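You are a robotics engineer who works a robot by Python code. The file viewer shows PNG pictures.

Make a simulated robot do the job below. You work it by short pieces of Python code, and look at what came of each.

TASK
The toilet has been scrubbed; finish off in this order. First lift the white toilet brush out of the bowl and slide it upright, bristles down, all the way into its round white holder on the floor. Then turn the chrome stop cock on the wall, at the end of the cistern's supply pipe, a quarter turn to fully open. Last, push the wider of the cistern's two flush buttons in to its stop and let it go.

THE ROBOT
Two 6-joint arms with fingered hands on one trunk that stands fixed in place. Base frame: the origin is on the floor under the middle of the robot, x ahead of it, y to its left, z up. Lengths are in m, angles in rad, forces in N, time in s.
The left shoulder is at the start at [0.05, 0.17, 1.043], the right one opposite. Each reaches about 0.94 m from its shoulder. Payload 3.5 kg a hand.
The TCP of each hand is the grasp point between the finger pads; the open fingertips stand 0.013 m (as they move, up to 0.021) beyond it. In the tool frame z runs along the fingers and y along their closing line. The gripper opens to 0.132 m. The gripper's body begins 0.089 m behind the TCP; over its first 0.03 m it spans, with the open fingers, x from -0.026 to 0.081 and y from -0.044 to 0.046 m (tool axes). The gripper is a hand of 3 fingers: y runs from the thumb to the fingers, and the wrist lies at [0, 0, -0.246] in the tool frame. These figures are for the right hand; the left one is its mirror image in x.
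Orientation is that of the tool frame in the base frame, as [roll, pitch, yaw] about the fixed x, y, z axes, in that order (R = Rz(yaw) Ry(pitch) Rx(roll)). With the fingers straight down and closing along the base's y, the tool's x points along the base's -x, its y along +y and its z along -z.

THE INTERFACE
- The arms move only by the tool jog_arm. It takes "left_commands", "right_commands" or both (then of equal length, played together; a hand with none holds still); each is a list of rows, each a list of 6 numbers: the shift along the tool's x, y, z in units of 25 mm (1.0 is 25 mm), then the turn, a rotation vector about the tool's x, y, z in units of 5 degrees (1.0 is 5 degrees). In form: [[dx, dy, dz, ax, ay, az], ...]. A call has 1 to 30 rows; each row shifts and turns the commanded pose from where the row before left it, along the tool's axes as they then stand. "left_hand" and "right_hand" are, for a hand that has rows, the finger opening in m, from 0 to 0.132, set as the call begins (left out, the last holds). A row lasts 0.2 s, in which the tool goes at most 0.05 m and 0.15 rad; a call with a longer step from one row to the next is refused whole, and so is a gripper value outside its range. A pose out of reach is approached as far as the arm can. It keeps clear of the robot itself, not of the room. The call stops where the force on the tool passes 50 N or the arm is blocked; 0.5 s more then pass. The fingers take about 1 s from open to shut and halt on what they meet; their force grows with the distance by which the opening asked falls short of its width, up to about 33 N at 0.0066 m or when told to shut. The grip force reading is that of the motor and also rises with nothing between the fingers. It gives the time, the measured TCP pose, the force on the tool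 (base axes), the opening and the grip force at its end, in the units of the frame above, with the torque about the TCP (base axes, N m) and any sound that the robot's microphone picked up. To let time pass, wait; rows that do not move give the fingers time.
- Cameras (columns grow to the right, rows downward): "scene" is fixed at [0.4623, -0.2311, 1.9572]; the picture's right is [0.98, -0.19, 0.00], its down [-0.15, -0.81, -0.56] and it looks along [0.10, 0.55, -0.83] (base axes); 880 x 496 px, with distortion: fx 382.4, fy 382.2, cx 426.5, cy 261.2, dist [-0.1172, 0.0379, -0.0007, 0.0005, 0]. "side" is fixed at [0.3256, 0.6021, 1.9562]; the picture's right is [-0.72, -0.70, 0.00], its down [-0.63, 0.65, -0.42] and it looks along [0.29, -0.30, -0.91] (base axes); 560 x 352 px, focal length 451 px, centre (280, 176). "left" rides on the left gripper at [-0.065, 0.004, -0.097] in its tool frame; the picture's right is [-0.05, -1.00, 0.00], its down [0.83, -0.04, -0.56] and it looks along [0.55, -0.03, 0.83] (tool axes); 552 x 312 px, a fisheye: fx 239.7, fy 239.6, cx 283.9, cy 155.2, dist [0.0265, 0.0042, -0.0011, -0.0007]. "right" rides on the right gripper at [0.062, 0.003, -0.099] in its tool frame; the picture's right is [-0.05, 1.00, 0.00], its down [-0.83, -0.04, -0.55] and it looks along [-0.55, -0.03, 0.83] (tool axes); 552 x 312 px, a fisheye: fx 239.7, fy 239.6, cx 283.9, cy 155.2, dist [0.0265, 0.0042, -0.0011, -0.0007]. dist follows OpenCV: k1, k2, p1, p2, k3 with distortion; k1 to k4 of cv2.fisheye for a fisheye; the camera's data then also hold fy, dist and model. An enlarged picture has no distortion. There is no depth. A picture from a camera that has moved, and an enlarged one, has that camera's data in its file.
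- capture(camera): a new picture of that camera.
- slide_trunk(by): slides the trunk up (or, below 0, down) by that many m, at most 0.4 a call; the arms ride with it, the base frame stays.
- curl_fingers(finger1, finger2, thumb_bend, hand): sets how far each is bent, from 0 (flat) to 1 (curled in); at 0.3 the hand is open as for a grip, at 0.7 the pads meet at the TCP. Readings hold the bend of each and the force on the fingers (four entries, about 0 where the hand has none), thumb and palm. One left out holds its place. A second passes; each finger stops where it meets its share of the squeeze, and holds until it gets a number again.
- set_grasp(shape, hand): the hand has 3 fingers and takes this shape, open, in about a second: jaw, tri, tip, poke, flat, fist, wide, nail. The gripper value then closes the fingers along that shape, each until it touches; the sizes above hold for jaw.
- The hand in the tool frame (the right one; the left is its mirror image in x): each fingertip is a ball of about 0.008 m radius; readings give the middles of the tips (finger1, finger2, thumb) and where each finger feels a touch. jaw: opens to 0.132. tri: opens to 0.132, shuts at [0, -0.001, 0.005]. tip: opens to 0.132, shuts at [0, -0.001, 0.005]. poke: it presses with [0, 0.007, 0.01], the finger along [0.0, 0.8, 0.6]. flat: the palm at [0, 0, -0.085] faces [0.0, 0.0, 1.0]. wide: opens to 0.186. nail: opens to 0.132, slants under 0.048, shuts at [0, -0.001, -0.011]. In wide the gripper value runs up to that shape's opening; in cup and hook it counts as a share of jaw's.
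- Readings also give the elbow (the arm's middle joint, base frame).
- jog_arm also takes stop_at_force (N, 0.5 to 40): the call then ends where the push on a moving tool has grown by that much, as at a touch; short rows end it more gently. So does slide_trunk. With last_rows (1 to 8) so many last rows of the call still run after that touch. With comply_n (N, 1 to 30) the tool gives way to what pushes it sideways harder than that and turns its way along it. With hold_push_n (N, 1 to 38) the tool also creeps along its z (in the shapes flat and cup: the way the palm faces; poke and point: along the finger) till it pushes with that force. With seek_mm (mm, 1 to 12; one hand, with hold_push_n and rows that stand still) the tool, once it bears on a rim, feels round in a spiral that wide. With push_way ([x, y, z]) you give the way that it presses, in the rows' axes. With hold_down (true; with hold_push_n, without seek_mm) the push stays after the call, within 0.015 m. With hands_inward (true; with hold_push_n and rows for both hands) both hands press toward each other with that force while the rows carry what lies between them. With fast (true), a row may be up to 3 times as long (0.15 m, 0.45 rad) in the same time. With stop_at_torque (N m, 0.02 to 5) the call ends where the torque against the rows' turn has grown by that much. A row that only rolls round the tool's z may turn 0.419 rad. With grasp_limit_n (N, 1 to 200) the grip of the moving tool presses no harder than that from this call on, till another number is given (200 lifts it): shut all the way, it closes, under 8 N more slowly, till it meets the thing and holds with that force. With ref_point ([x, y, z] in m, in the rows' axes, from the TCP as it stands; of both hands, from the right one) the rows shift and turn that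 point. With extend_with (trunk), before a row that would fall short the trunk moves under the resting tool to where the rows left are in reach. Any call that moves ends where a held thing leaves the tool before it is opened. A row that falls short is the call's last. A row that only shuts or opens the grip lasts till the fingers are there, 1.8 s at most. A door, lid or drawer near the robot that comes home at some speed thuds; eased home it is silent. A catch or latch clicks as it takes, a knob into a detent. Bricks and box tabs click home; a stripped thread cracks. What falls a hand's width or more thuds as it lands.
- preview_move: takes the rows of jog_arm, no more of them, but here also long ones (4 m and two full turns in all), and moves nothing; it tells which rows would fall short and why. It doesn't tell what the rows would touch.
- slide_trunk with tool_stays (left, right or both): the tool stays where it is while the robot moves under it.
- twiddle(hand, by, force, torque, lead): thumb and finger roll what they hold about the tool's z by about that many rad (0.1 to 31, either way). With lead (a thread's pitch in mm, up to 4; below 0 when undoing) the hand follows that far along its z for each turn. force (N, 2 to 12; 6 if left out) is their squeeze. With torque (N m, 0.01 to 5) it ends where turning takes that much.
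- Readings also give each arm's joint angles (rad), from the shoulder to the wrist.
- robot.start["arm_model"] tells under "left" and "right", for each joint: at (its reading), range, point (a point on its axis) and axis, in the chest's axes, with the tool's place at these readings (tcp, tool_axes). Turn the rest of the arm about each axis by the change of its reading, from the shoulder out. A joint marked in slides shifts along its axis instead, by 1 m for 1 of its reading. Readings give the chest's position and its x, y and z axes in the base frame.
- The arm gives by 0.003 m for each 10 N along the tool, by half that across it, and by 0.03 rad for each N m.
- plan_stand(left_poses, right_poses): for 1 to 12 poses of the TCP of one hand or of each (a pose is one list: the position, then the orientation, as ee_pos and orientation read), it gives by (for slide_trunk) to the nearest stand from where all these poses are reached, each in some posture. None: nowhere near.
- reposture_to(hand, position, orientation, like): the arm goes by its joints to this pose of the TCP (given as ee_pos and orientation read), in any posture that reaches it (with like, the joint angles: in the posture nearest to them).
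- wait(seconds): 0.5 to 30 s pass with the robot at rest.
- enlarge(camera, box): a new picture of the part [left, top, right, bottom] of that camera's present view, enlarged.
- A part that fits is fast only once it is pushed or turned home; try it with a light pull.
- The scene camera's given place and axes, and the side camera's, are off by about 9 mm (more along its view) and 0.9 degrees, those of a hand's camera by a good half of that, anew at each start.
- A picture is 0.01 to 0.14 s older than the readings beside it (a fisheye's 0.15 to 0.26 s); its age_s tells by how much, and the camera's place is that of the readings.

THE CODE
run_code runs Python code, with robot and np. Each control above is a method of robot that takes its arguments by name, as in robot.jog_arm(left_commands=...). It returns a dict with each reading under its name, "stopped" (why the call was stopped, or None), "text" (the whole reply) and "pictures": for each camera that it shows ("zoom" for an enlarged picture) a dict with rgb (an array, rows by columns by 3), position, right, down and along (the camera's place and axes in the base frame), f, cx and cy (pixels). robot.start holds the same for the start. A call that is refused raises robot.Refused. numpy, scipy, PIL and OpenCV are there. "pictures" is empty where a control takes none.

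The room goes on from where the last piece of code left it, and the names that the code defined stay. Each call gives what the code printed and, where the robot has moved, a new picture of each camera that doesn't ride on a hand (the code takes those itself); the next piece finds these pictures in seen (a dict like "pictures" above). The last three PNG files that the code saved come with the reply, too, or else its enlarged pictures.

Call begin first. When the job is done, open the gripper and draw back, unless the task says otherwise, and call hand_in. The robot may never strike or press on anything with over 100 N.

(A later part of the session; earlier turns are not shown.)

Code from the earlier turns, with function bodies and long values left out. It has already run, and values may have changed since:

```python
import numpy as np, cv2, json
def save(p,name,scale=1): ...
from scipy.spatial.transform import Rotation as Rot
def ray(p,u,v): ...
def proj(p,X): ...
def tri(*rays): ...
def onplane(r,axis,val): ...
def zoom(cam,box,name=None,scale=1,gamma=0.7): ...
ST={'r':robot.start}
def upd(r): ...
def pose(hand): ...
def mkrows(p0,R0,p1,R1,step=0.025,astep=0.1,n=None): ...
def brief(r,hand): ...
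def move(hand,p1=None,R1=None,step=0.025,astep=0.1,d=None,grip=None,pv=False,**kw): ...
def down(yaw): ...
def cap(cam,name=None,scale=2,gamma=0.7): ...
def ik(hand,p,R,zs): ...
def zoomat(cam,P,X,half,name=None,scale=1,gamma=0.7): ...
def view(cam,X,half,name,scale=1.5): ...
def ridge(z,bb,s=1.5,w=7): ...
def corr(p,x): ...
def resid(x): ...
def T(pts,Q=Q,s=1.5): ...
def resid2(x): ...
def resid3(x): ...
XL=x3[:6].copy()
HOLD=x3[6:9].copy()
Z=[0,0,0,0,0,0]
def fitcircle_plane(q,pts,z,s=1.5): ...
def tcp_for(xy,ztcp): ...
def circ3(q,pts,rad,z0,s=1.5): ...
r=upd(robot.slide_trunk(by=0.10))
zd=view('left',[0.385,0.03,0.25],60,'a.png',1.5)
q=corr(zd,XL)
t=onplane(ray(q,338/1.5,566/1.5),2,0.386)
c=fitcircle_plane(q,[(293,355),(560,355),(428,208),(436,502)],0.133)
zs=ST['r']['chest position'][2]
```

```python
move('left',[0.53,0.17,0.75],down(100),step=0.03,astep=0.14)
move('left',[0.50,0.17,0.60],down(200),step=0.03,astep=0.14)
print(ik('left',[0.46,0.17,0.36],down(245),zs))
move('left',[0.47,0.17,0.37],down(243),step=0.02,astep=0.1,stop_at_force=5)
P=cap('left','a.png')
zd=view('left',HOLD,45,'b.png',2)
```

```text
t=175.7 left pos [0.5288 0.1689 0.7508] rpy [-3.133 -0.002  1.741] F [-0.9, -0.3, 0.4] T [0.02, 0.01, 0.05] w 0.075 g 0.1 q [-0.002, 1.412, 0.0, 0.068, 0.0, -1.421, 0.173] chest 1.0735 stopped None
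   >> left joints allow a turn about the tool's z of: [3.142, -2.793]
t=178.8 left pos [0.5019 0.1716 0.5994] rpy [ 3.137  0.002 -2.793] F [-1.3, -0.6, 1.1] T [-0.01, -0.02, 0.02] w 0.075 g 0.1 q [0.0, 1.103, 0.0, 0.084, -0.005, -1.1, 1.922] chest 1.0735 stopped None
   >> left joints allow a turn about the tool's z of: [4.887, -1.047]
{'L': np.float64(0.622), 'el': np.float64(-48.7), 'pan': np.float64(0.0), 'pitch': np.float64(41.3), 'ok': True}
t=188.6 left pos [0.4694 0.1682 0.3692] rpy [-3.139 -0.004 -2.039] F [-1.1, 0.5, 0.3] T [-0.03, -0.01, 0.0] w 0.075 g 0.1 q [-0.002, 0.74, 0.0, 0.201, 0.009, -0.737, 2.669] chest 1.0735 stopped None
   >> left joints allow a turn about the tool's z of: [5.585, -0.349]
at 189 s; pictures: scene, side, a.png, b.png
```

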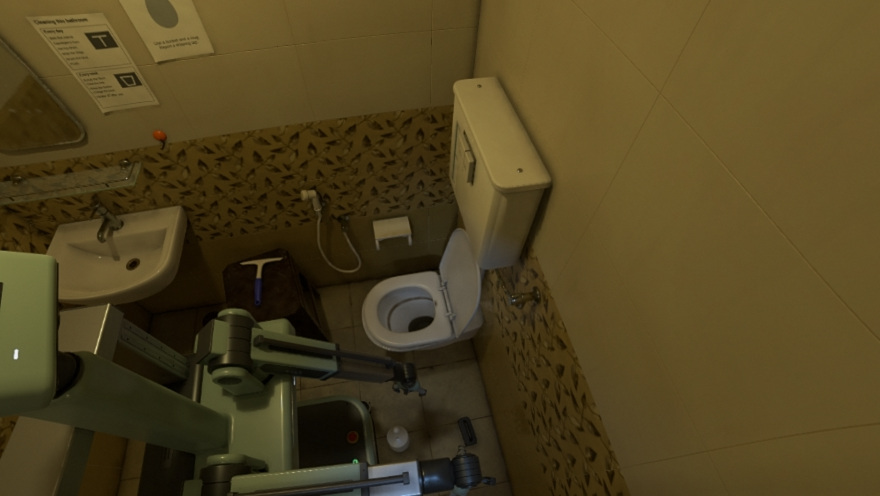

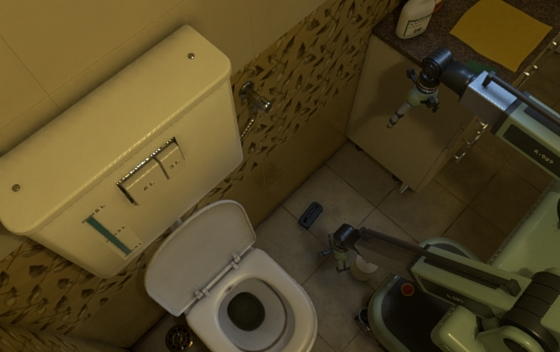

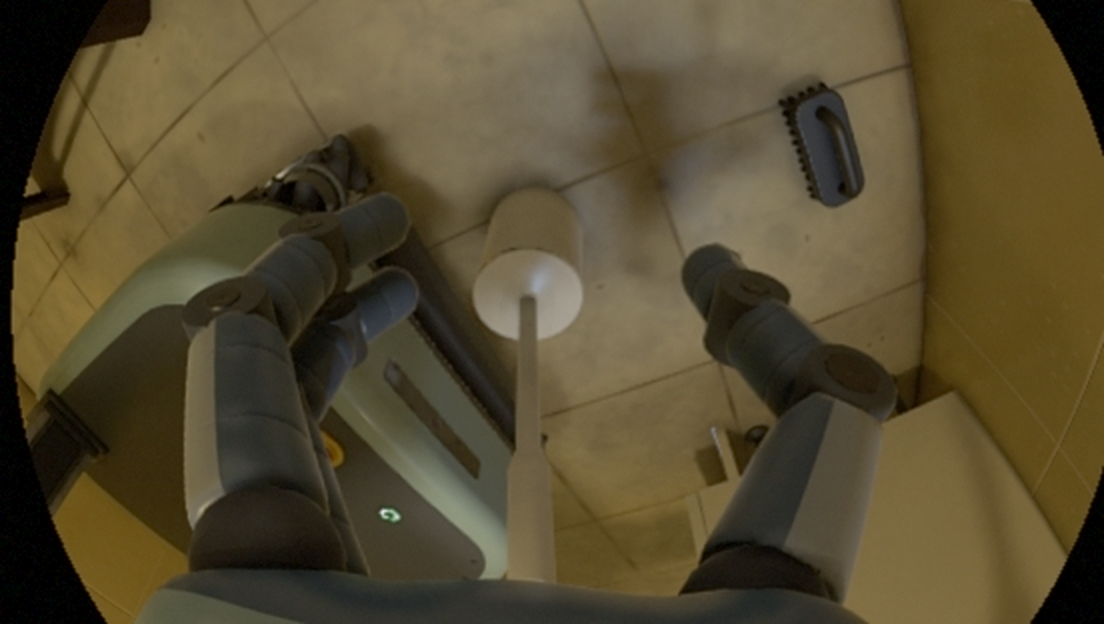

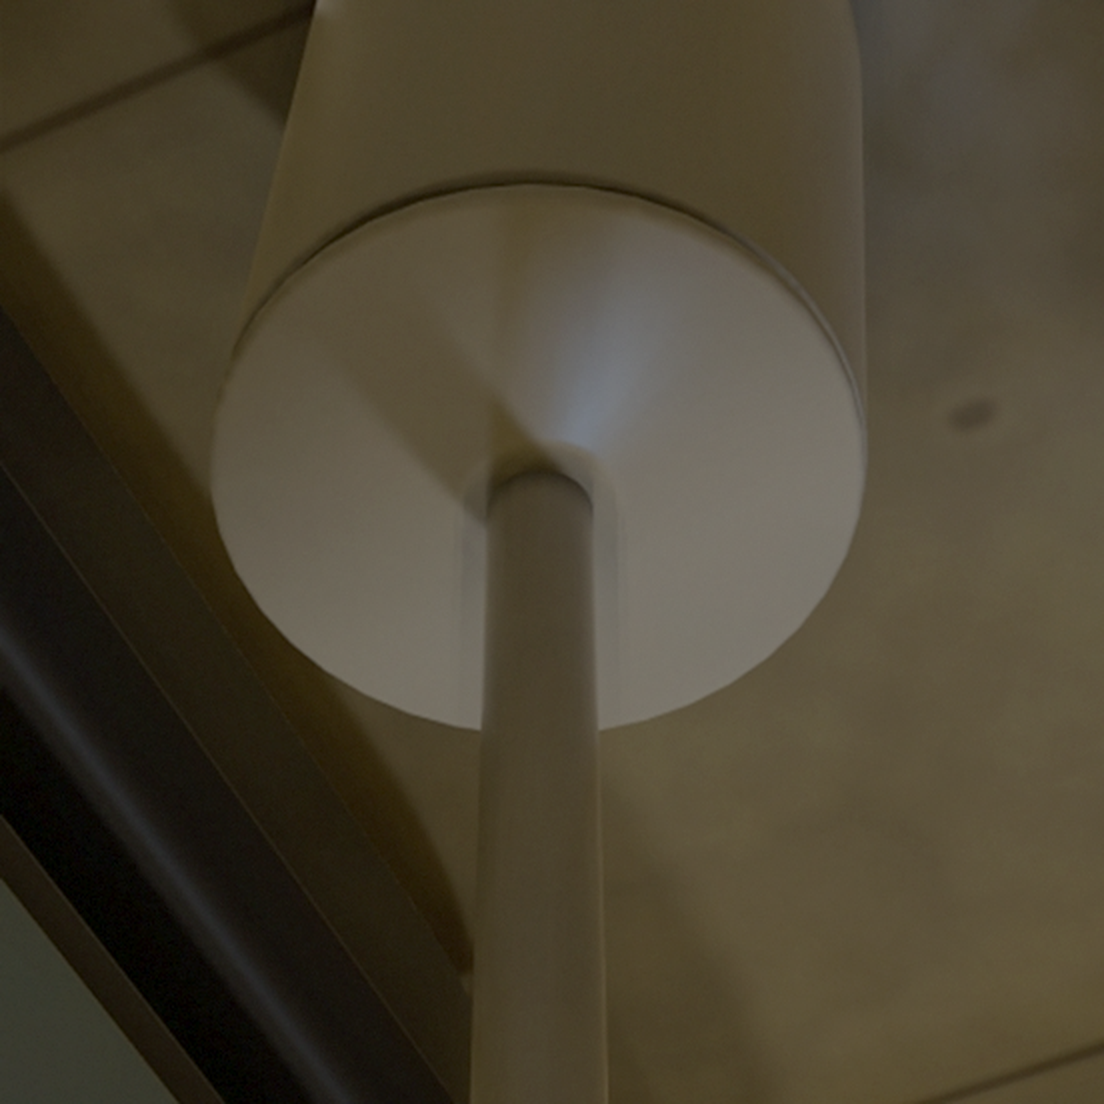

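```python
axb=np.array([-0.0093,0.0139,-0.253]); axb/=np.linalg.norm(axb)
Rb=Rot.align_vectors([axb],[[0,0,-1]])[0]*down(0)
move('left',[0.48,0.16,0.56],down(200),step=0.025,astep=0.12)
move('left',[0.46,0.12,0.56],down(90),step=0.025,astep=0.14)
move('left',[0.3937,0.025,0.548],Rb,step=0.02,astep=0.12)
move('right',[0.52,-0.20,0.50],down(300),step=0.035,astep=0.12)
Rv=down(300)*Rot.from_euler('y',-32,degrees=True)
move('right',[0.44,-0.085,0.34],Rv,step=0.02,astep=0.07)
r=upd(robot.slide_trunk(by=-0.125)); brief(r,'left'); brief(r,'right')
P=cap('left','a.png')
zd=view('left',[0.39,0.03,0.33],70,'b.png',1.5)
```

```text
t=190.7 left pos [0.4791 0.1606 0.5602] rpy [-3.139  0.005 -2.795] F [0.0, 0.1, 0.5] T [0.01, -0.01, 0.0] w 0.075 g 0.1 q [-0.021, 1.012, 0.0, 0.084, 0.002, -1.005, 1.937] chest 1.0735 stopped None
   >> left joints allow a turn about the tool's z of: [4.887, -1.047]
t=193.9 left pos [0.4594 0.1192 0.5615] rpy [-3.14   0.001  1.572] F [0.5, 0.9, 0.7] T [-0.01, 0.0, -0.02] w 0.075 g 0.1 q [-0.12, 0.998, 0.0, 0.072, 0.003, -1.0, 0.12] chest 1.0735 stopped None
   >> left joints allow a turn about the tool's z of: [3.142, -2.793]
t=197.3 left pos [0.3956 0.0262 0.5461] rpy [-3.082  0.032  0.005] F [-0.2, -0.4, 0.7] T [0.02, 0.0, 0.04] w 0.075 g 0.0 q [-0.424, 0.942, 0.0, 0.058, -0.049, -0.997, -1.117] chest 1.0735 stopped None
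   >> left joints allow a turn about the tool's z of: [1.745, -4.014]
t=199.9 right pos [ 0.5191 -0.1981  0.499 ] rpy [ 3.138 -0.002 -1.039] F [0.2, 0.9, 0.3] T [-0.02, 0.03, 0.01] w 0.1318 g 0.1 q [0.059, 0.963, 0.0, 0.154, -0.005, -0.965, 2.553] chest 1.0735 stopped None
   >> right joints allow a turn about the tool's z of: [0.349, -5.411]
t=202.9 right pos [ 0.4419 -0.0853  0.342 ] rpy [-3.137  0.555 -1.049] F [-0.7, -0.3, -0.3] T [-0.01, 0.02, 0.01] w 0.1318 g 0.0 q [0.063, 0.717, 0.0, 0.274, 0.517, -1.103, 2.229] chest 1.0735 stopped None
   >> right joints allow a turn about the tool's z of: [0.698, -5.236]
t=205.0 left pos [0.3941 0.0253 0.4221] rpy [-3.082  0.032  0.005] F [-0.1, -0.2, 0.1] T [-0.01, -0.02, -0.01] w 0.075 g 0.0 q [-0.424, 0.937, 0.0, 0.061, -0.047, -0.991, -1.114] chest 0.953 stopped None
t=205.0 right pos [ 0.4415 -0.0846  0.2156] rpy [-3.137  0.555 -1.049] F [0.6, 0.4, -0.8] T [0.02, -0.01, 0.01] w 0.1318 g 0.2 q [0.063, 0.714, 0.0, 0.278, 0.518, -1.1, 2.227] chest 0.953 stopped None
at 205 s; pictures: scene, side, a.png, b.png
```

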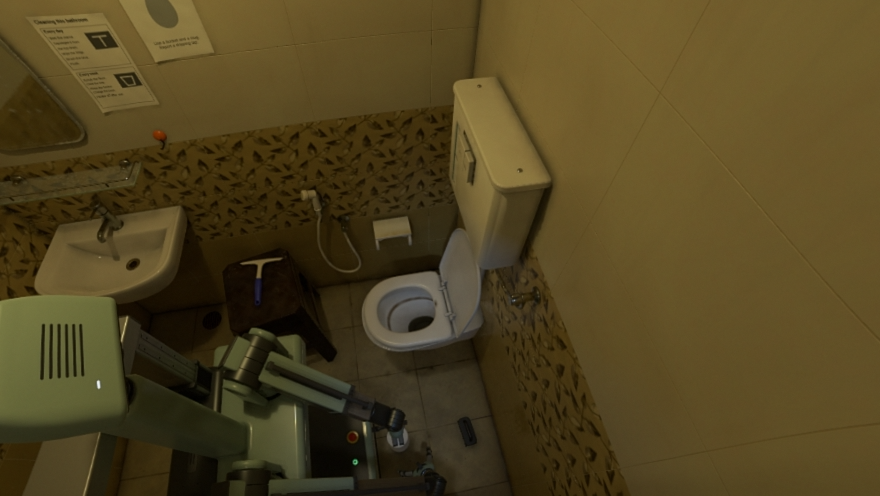

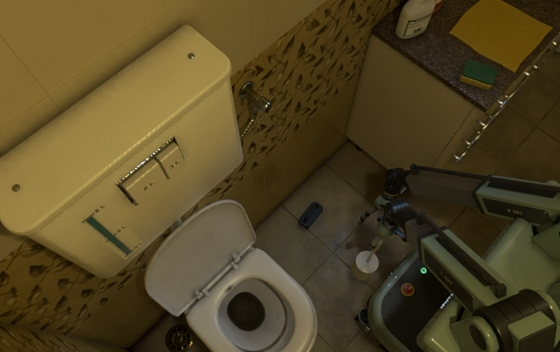

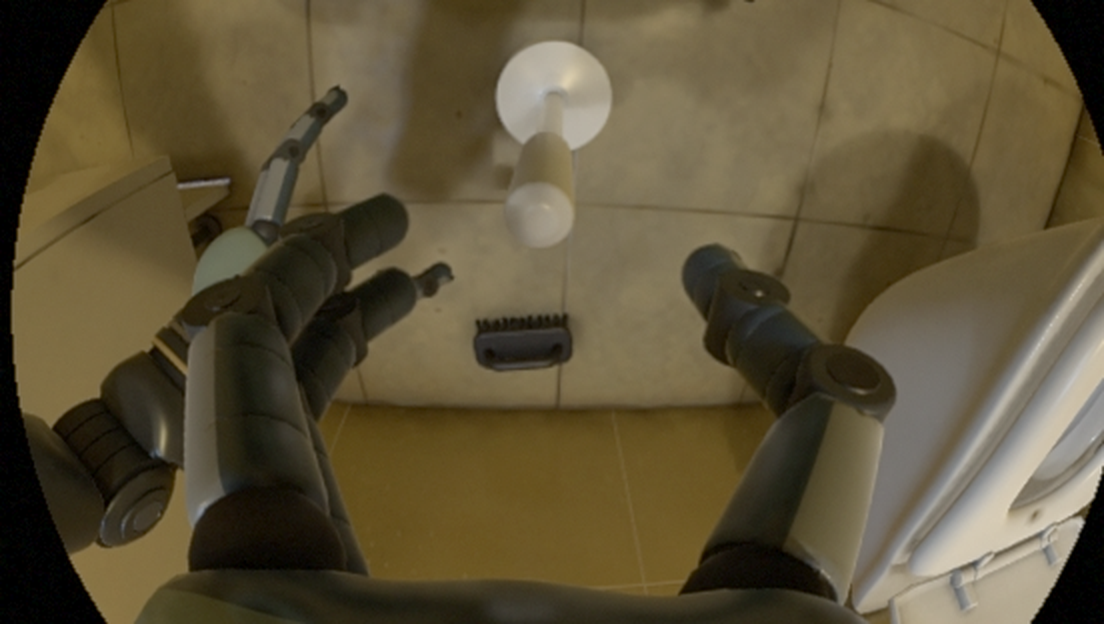

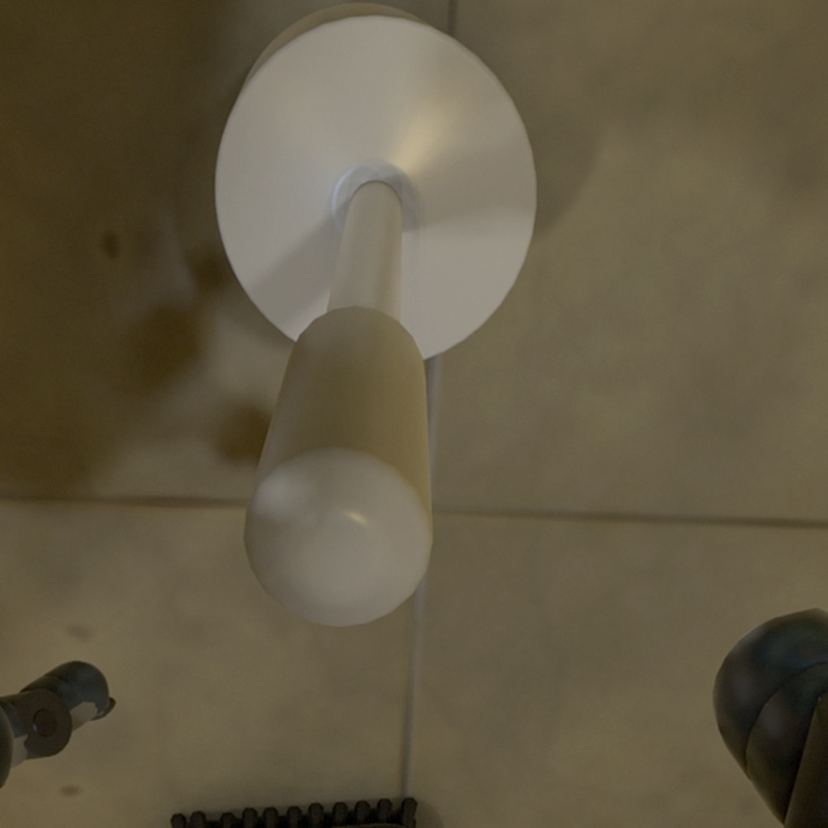

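```python
r=upd(robot.slide_trunk(by=-0.068,stop_at_force=3)); brief(r,'left'); brief(r,'right')
r=upd(robot.jog_arm(left_commands=[Z]*4,left_hand=0.04)); brief(r,'left')
P=cap('left','a.png')
zr=view('right',HOLD+[0,0,0.0],65,'b.png',2)
```

```text
t=209.8 left pos [0.395  0.026  0.3544] rpy [-3.082  0.032  0.005] F [0.5, -0.1, -0.7] T [-0.02, -0.03, 0.03] w 0.075 g 0.0 q [-0.424, 0.941, 0.0, 0.059, -0.047, -0.995, -1.114] chest 0.8823 stopped None
t=209.8 right pos [ 0.4411 -0.0854  0.148 ] rpy [-3.137  0.555 -1.049] F [0.9, -0.2, 0.5] T [-0.02, 0.0, 0.0] w 0.1318 g 0.1 q [0.063, 0.716, 0.0, 0.276, 0.517, -1.101, 2.229] chest 0.8823 stopped None
t=211.5 left pos [0.395  0.026  0.3542] rpy [-3.082  0.034  0.005] F [-0.3, 0.5, -0.1] T [0.01, -0.01, 0.0] w 0.041 g 0.1 q [-0.424, 0.941, 0.0, 0.059, -0.047, -0.995, -1.114] chest 0.8823 stopped None
   >> left joints allow a turn about the tool's z of: [1.745, -4.014]
at 212 s; pictures: scene, side, a.png, b.png
```

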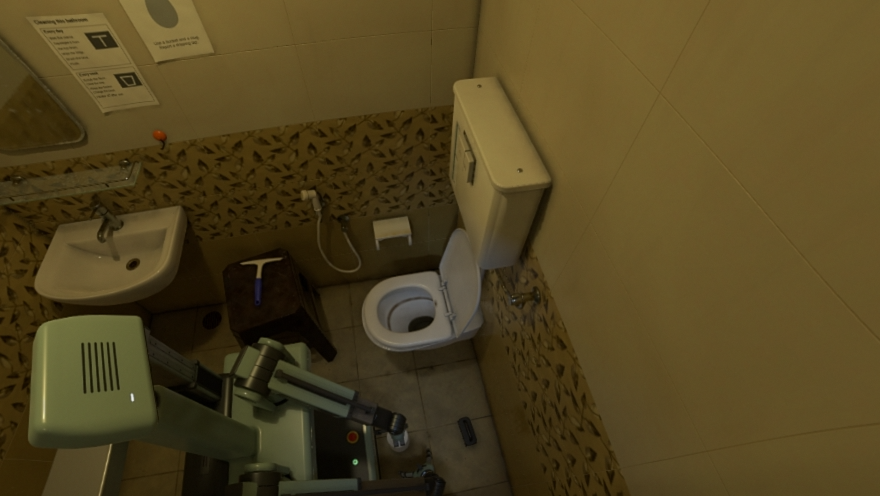

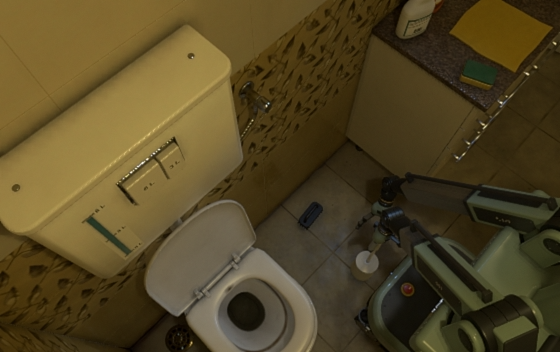

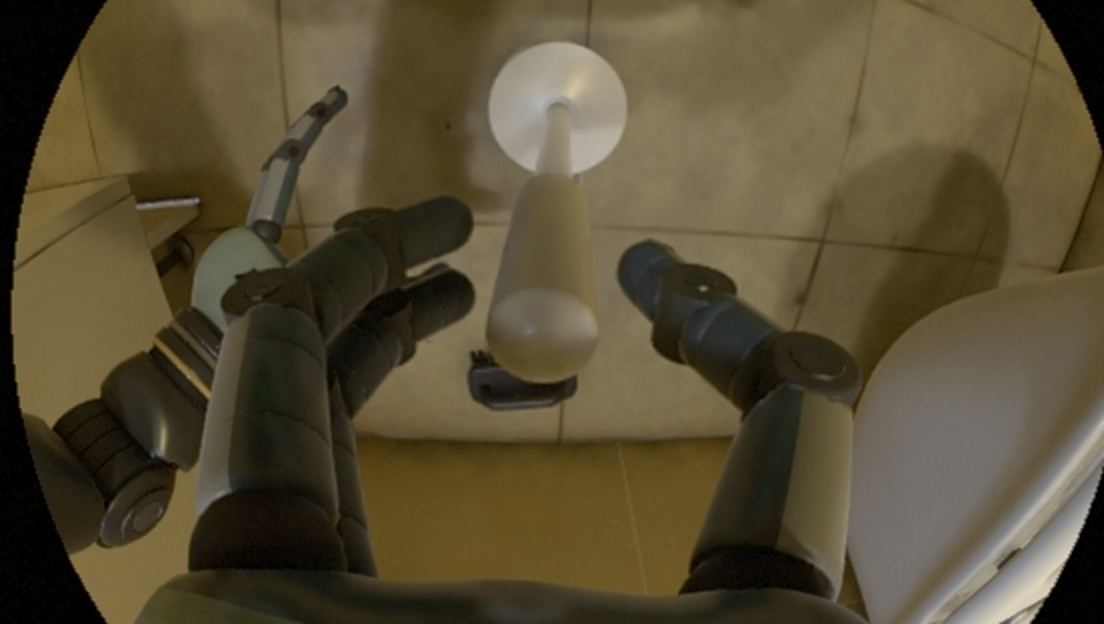

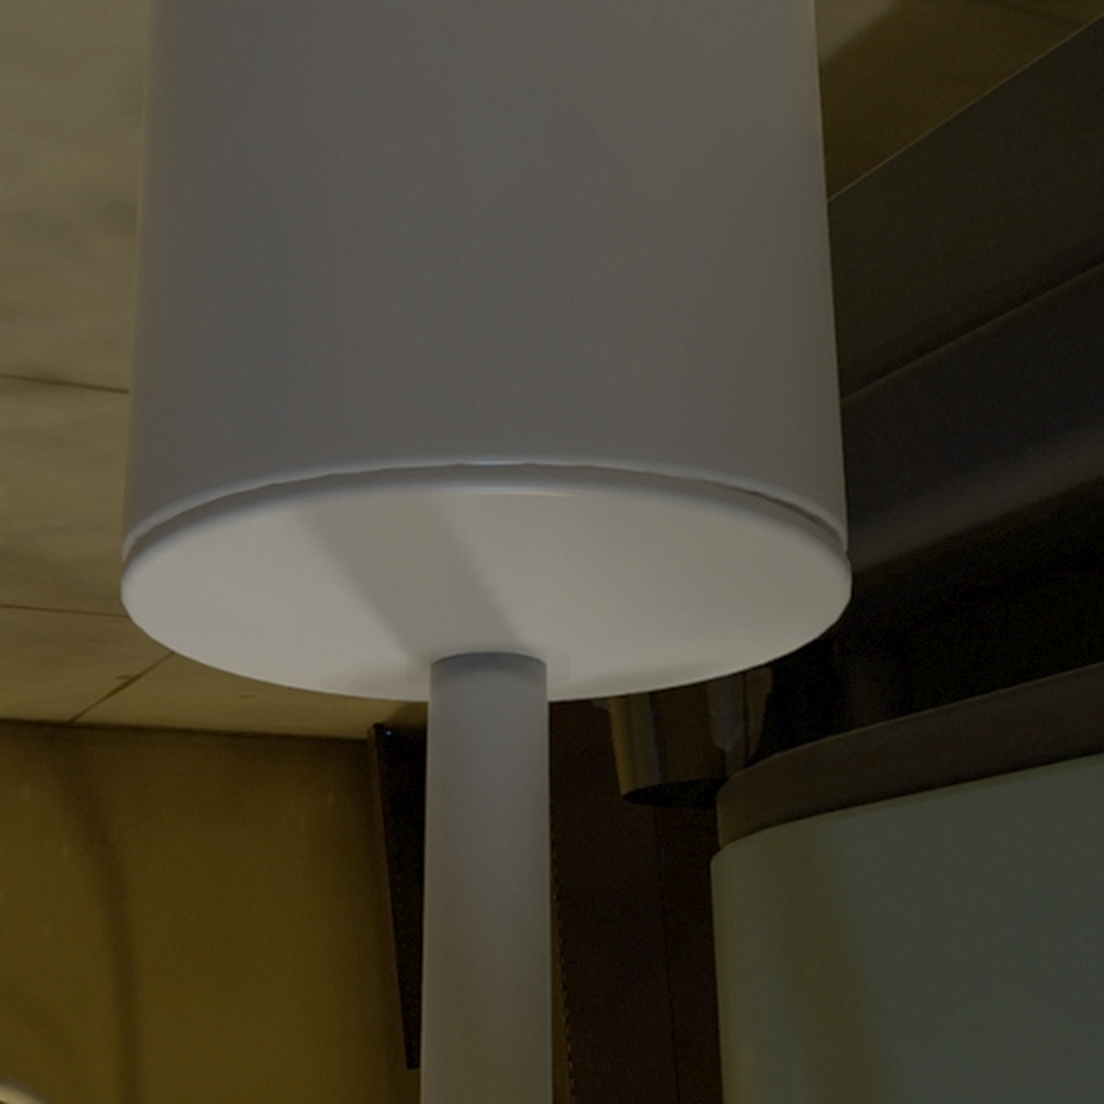

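```python
r=move('left',d=[-0.002,0.0015,0.0],step=0.002)
r=upd(robot.jog_arm(left_commands=[Z]*8,left_hand=0.0,grasp_limit_n=20)); brief(r,'left')
r=upd(robot.wait(seconds=3)); print(r.get('left_mean force'),r['left_ee_pos'],r['left_touch'])
zd=view('left',pose('left')[0]-[0,0,0.22],50,'a.png',1.5)
zr=view('right',HOLD+[0,0,0.0],65,'b.png',2)
```

```text
t=212.4 left pos [0.3932 0.0259 0.3548] rpy [-3.082  0.034  0.005] F [-0.2, -0.1, 0.5] T [-0.01, 0.02, -0.02] w 0.0414 g 0.0 q [-0.422, 0.937, 0.0, 0.058, -0.047, -0.991, -1.117] chest 0.8823 stopped None
   >> left joints allow a turn about the tool's z of: [1.745, -4.014]
t=215.0 left pos [0.3932 0.0258 0.3547] rpy [-3.084  0.031  0.005] F [-0.2, 0.2, -0.8] T [0.0, 0.03, 0.01] w 0.0165 g 19.8 q [-0.422, 0.937, 0.0, 0.058, -0.047, -0.991, -1.117] chest 0.8823 stopped None
   >> left joints allow a turn about the tool's z of: [1.745, -4.014]
[-0.09, 0.01, 0.1] [0.3932, 0.0258, 0.3547] [[-0.0078, 0.0111, 0.0045], [0.0086, 0.0086, 0.0058], [-0.0008, -0.0102, 0.0035]]
at 218 s; pictures: scene, side, a.png, b.png
```

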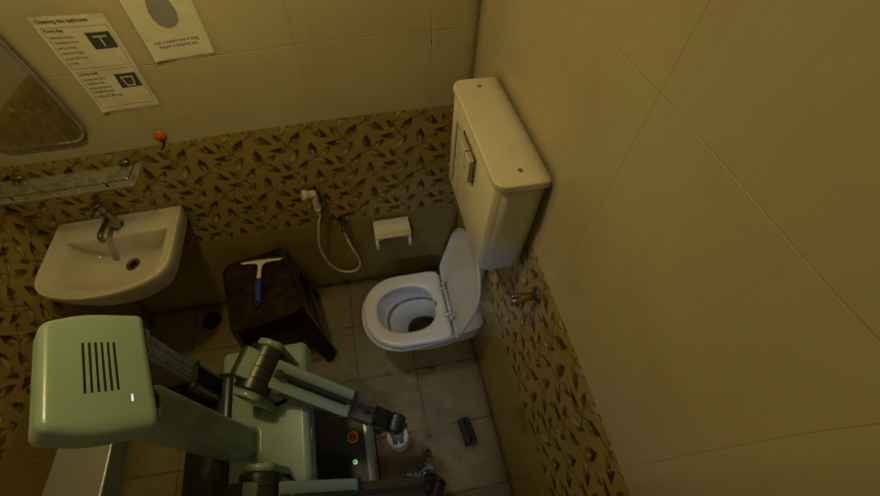

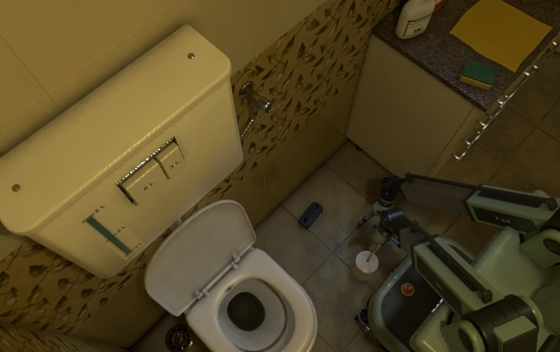

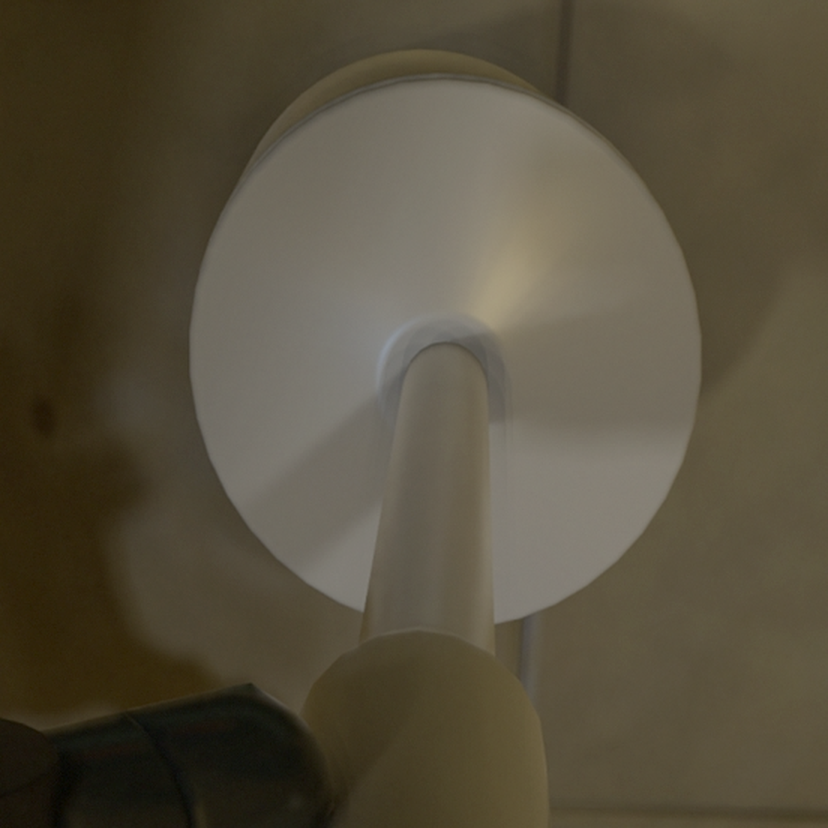

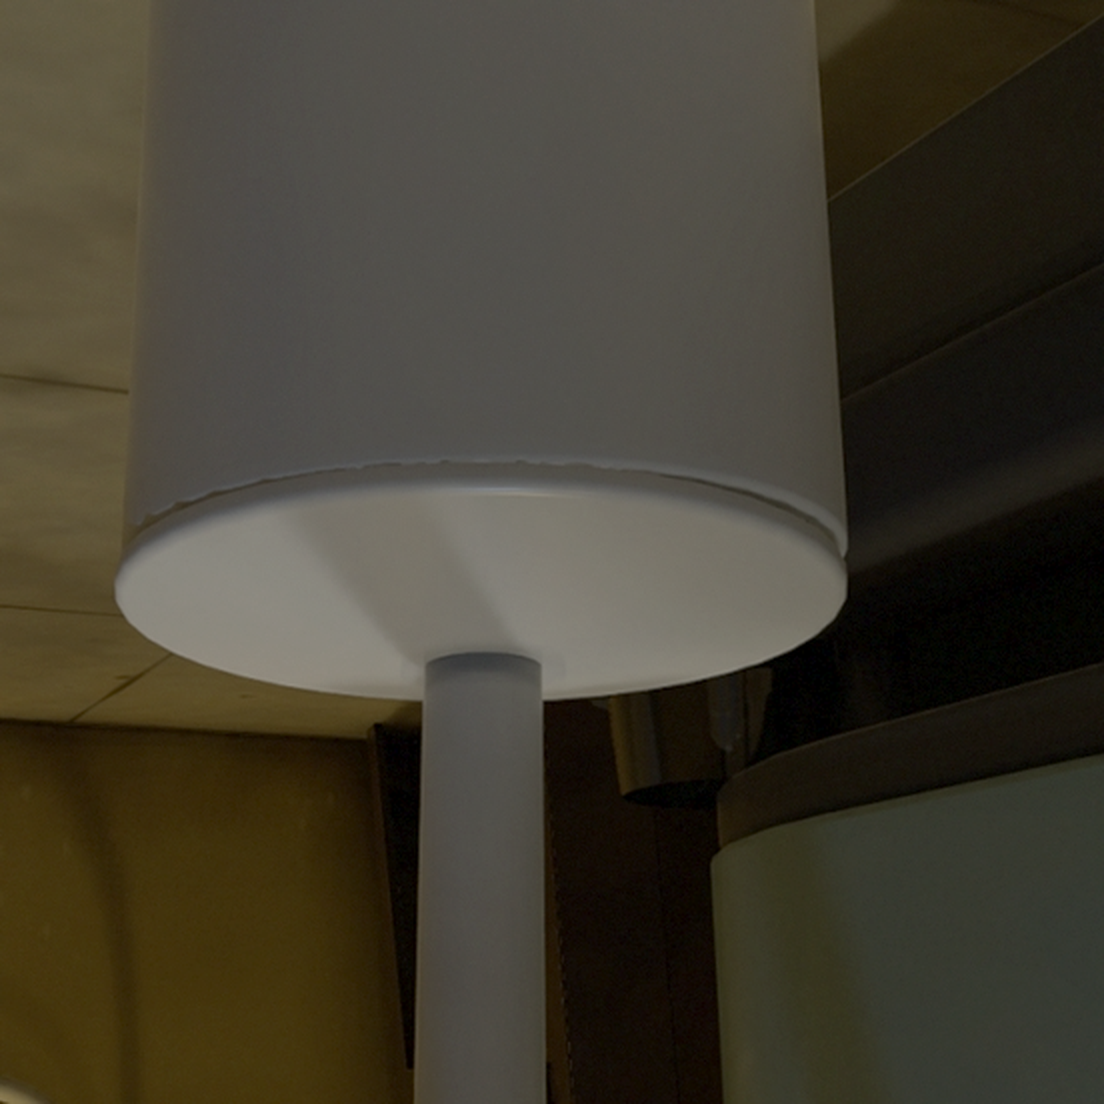

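```python
near=np.array([0.556,-0.831,0])
r=move('left',d=np.array([0,0,0.001])+0.0018*near,step=0.0005)
r=upd(robot.wait(seconds=3)); print(r.get('left_mean force'),r['left_ee_pos'])
zr=view('right',HOLD+[0,0,0.0],65,'a.png',2)
p,R=pose('left')
Dc=p+0.222*axb; piv=Dc+0.044*near
dR=Rot.align_vectors([[0,0,-1]],[axb])[0]
p1=piv+dR.apply(p-piv); print(p,p1)
r=move('left',p1,dR*R,step=0.001,astep=0.005,stop_at_force=2.5)
r=upd(robot.wait(seconds=3)); print(r.get('left_mean force'),r['left_ee_pos'])
zd=view('left',pose('left')[0]-[0,0,0.22],50,'c.png',1.5)
zr=view('right',HOLD+[0,0,0.0],65,'b.png',2)
```

```text
t=219.1 left pos [0.3942 0.0257 0.3544] rpy [-3.081  0.033  0.005] F [0.6, -0.1, 0.8] T [-0.02, 0.03, 0.01] w 0.0165 g 19.9 q [-0.424, 0.941, 0.0, 0.058, -0.047, -0.995, -1.115] chest 0.8823 stopped None
   >> left joints allow a turn about the tool's z of: [1.745, -4.014]
[-0.29, 0.03, -0.13] [0.3942, 0.0257, 0.3543]
[0.3942 0.0257 0.3543] [0.3861 0.0378 0.3519]
t=225.5 left pos [0.3862 0.037  0.3529] rpy [-3.14   0.     0.003] F [1.4, -0.3, -0.2] T [-0.03, -0.04, 0.0] w 0.0165 g 19.9 q [-0.377, 0.906, 0.0, 0.04, -0.002, -0.906, -1.187] chest 0.8823 stopped None
   >> left joints allow a turn about the tool's z of: [1.745, -4.189]
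[-0.17, 0.18, -0.05] [0.3862, 0.0369, 0.3529]
at 228 s; pictures: scene, side, a.png, c.png, b.png
```

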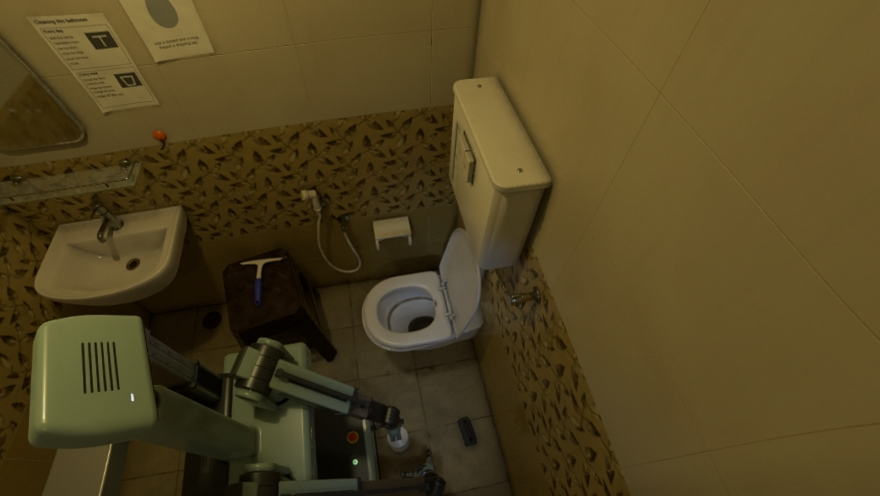

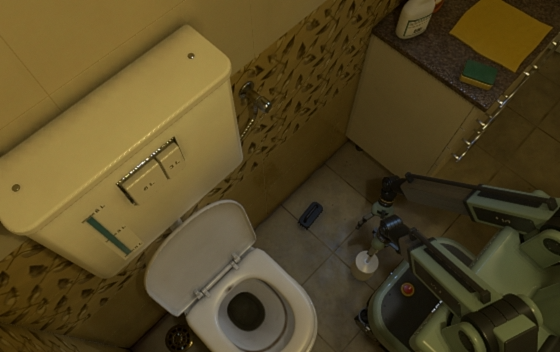

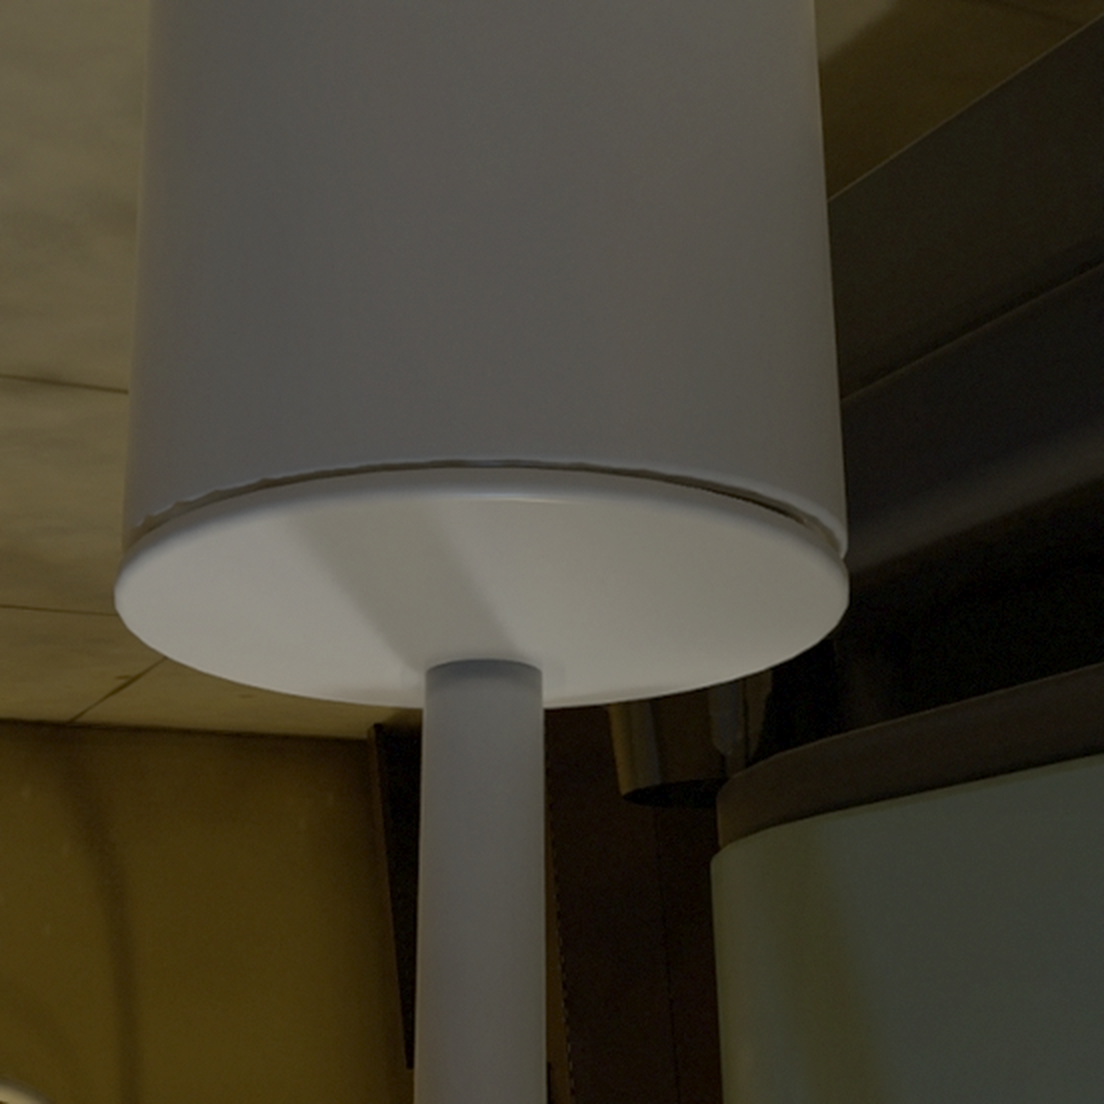

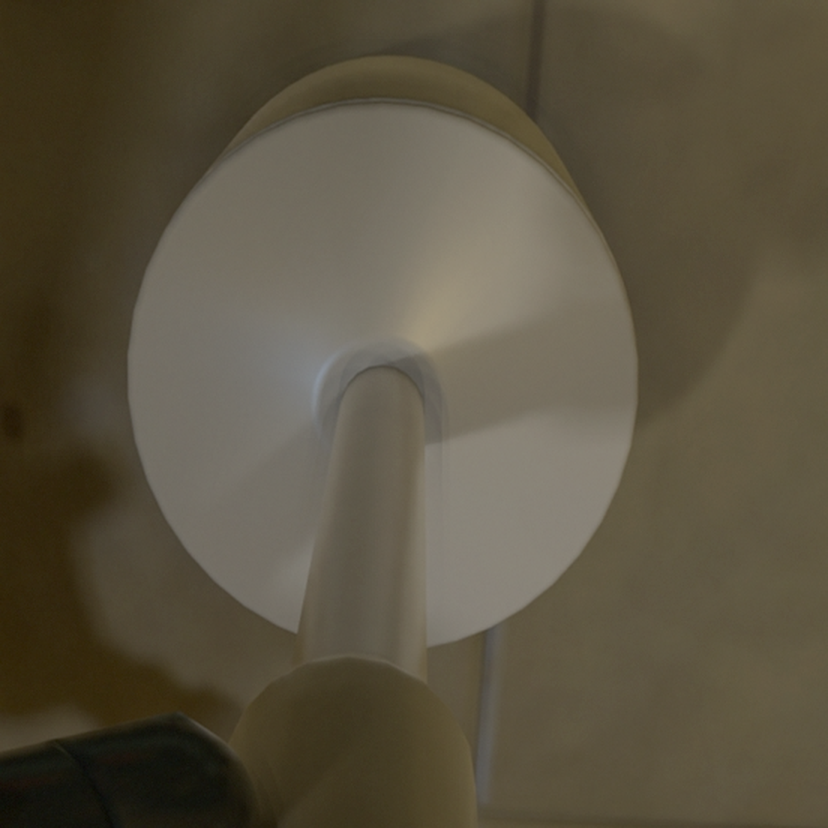

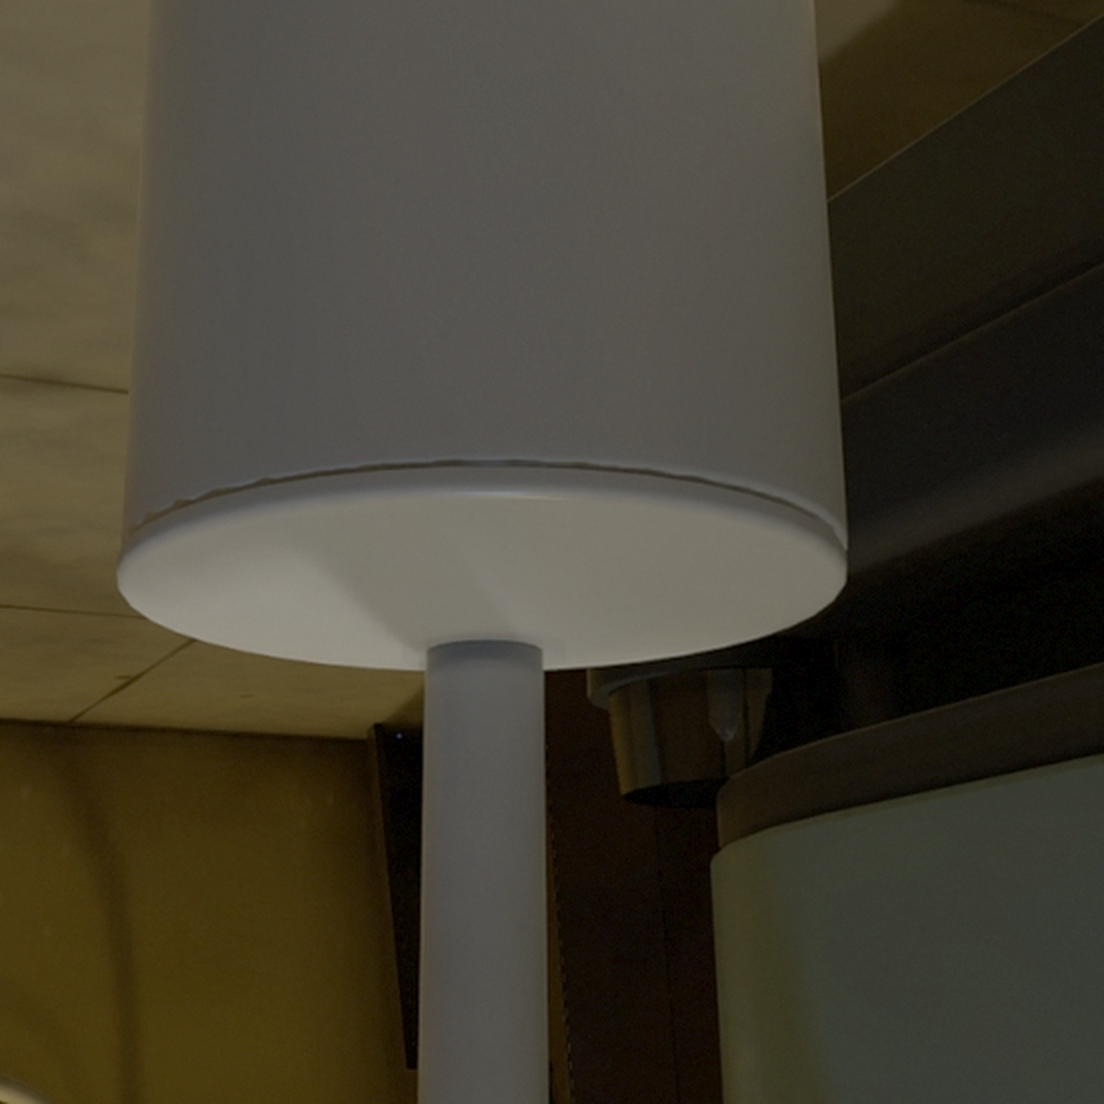

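```python
r=move('left',d=[0,0,-0.004],step=0.0005,stop_at_force=2.5)
r=upd(robot.jog_arm(left_commands=[Z]*4,left_hand=0.0,grasp_limit_n=5))
r=upd(robot.jog_arm(left_commands=[Z]*5,left_hand=0.024))
r=upd(robot.jog_arm(left_commands=[Z]*6,left_hand=0.075)); brief(r,'left')
r=upd(robot.wait(seconds=1.5))
P=cap('left','a.png')
zr=view('right',HOLD+[0,0,0.0],65,'b.png',2)
```

```text
t=230.6 left pos [0.386  0.037  0.3511] rpy [-3.14   0.     0.003] F [-0.6, -0.4, -0.3] T [-0.01, 0.0, 0.03] w 0.0167 g 20.0 q [-0.377, 0.904, 0.0, 0.04, -0.002, -0.904, -1.187] chest 0.8822 stopped stopped in row 8 (left hand): the force on the tool changed by as much as was asked; the commanded pose now lies on the row's line, as far along as the tool got
   >> left joints allow a turn about the tool's z of: [1.745, -4.189]
   >> stopped in row 8 (left hand): the force on the tool changed by as much as was asked; the commanded pose now lies on the row's line, as far along as the tool got
t=235.3 left pos [0.3859 0.037  0.3508] rpy [-3.14   0.     0.003] F [0.2, 0.9, -0.4] T [-0.01, -0.02, -0.03] w 0.0749 g 0.1 q [-0.377, 0.904, 0.0, 0.04, -0.002, -0.902, -1.187] chest 0.8823 stopped None
   >> left joints allow a turn about the tool's z of: [1.745, -4.189]
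at 237 s; pictures: scene, side, a.png, b.png
```

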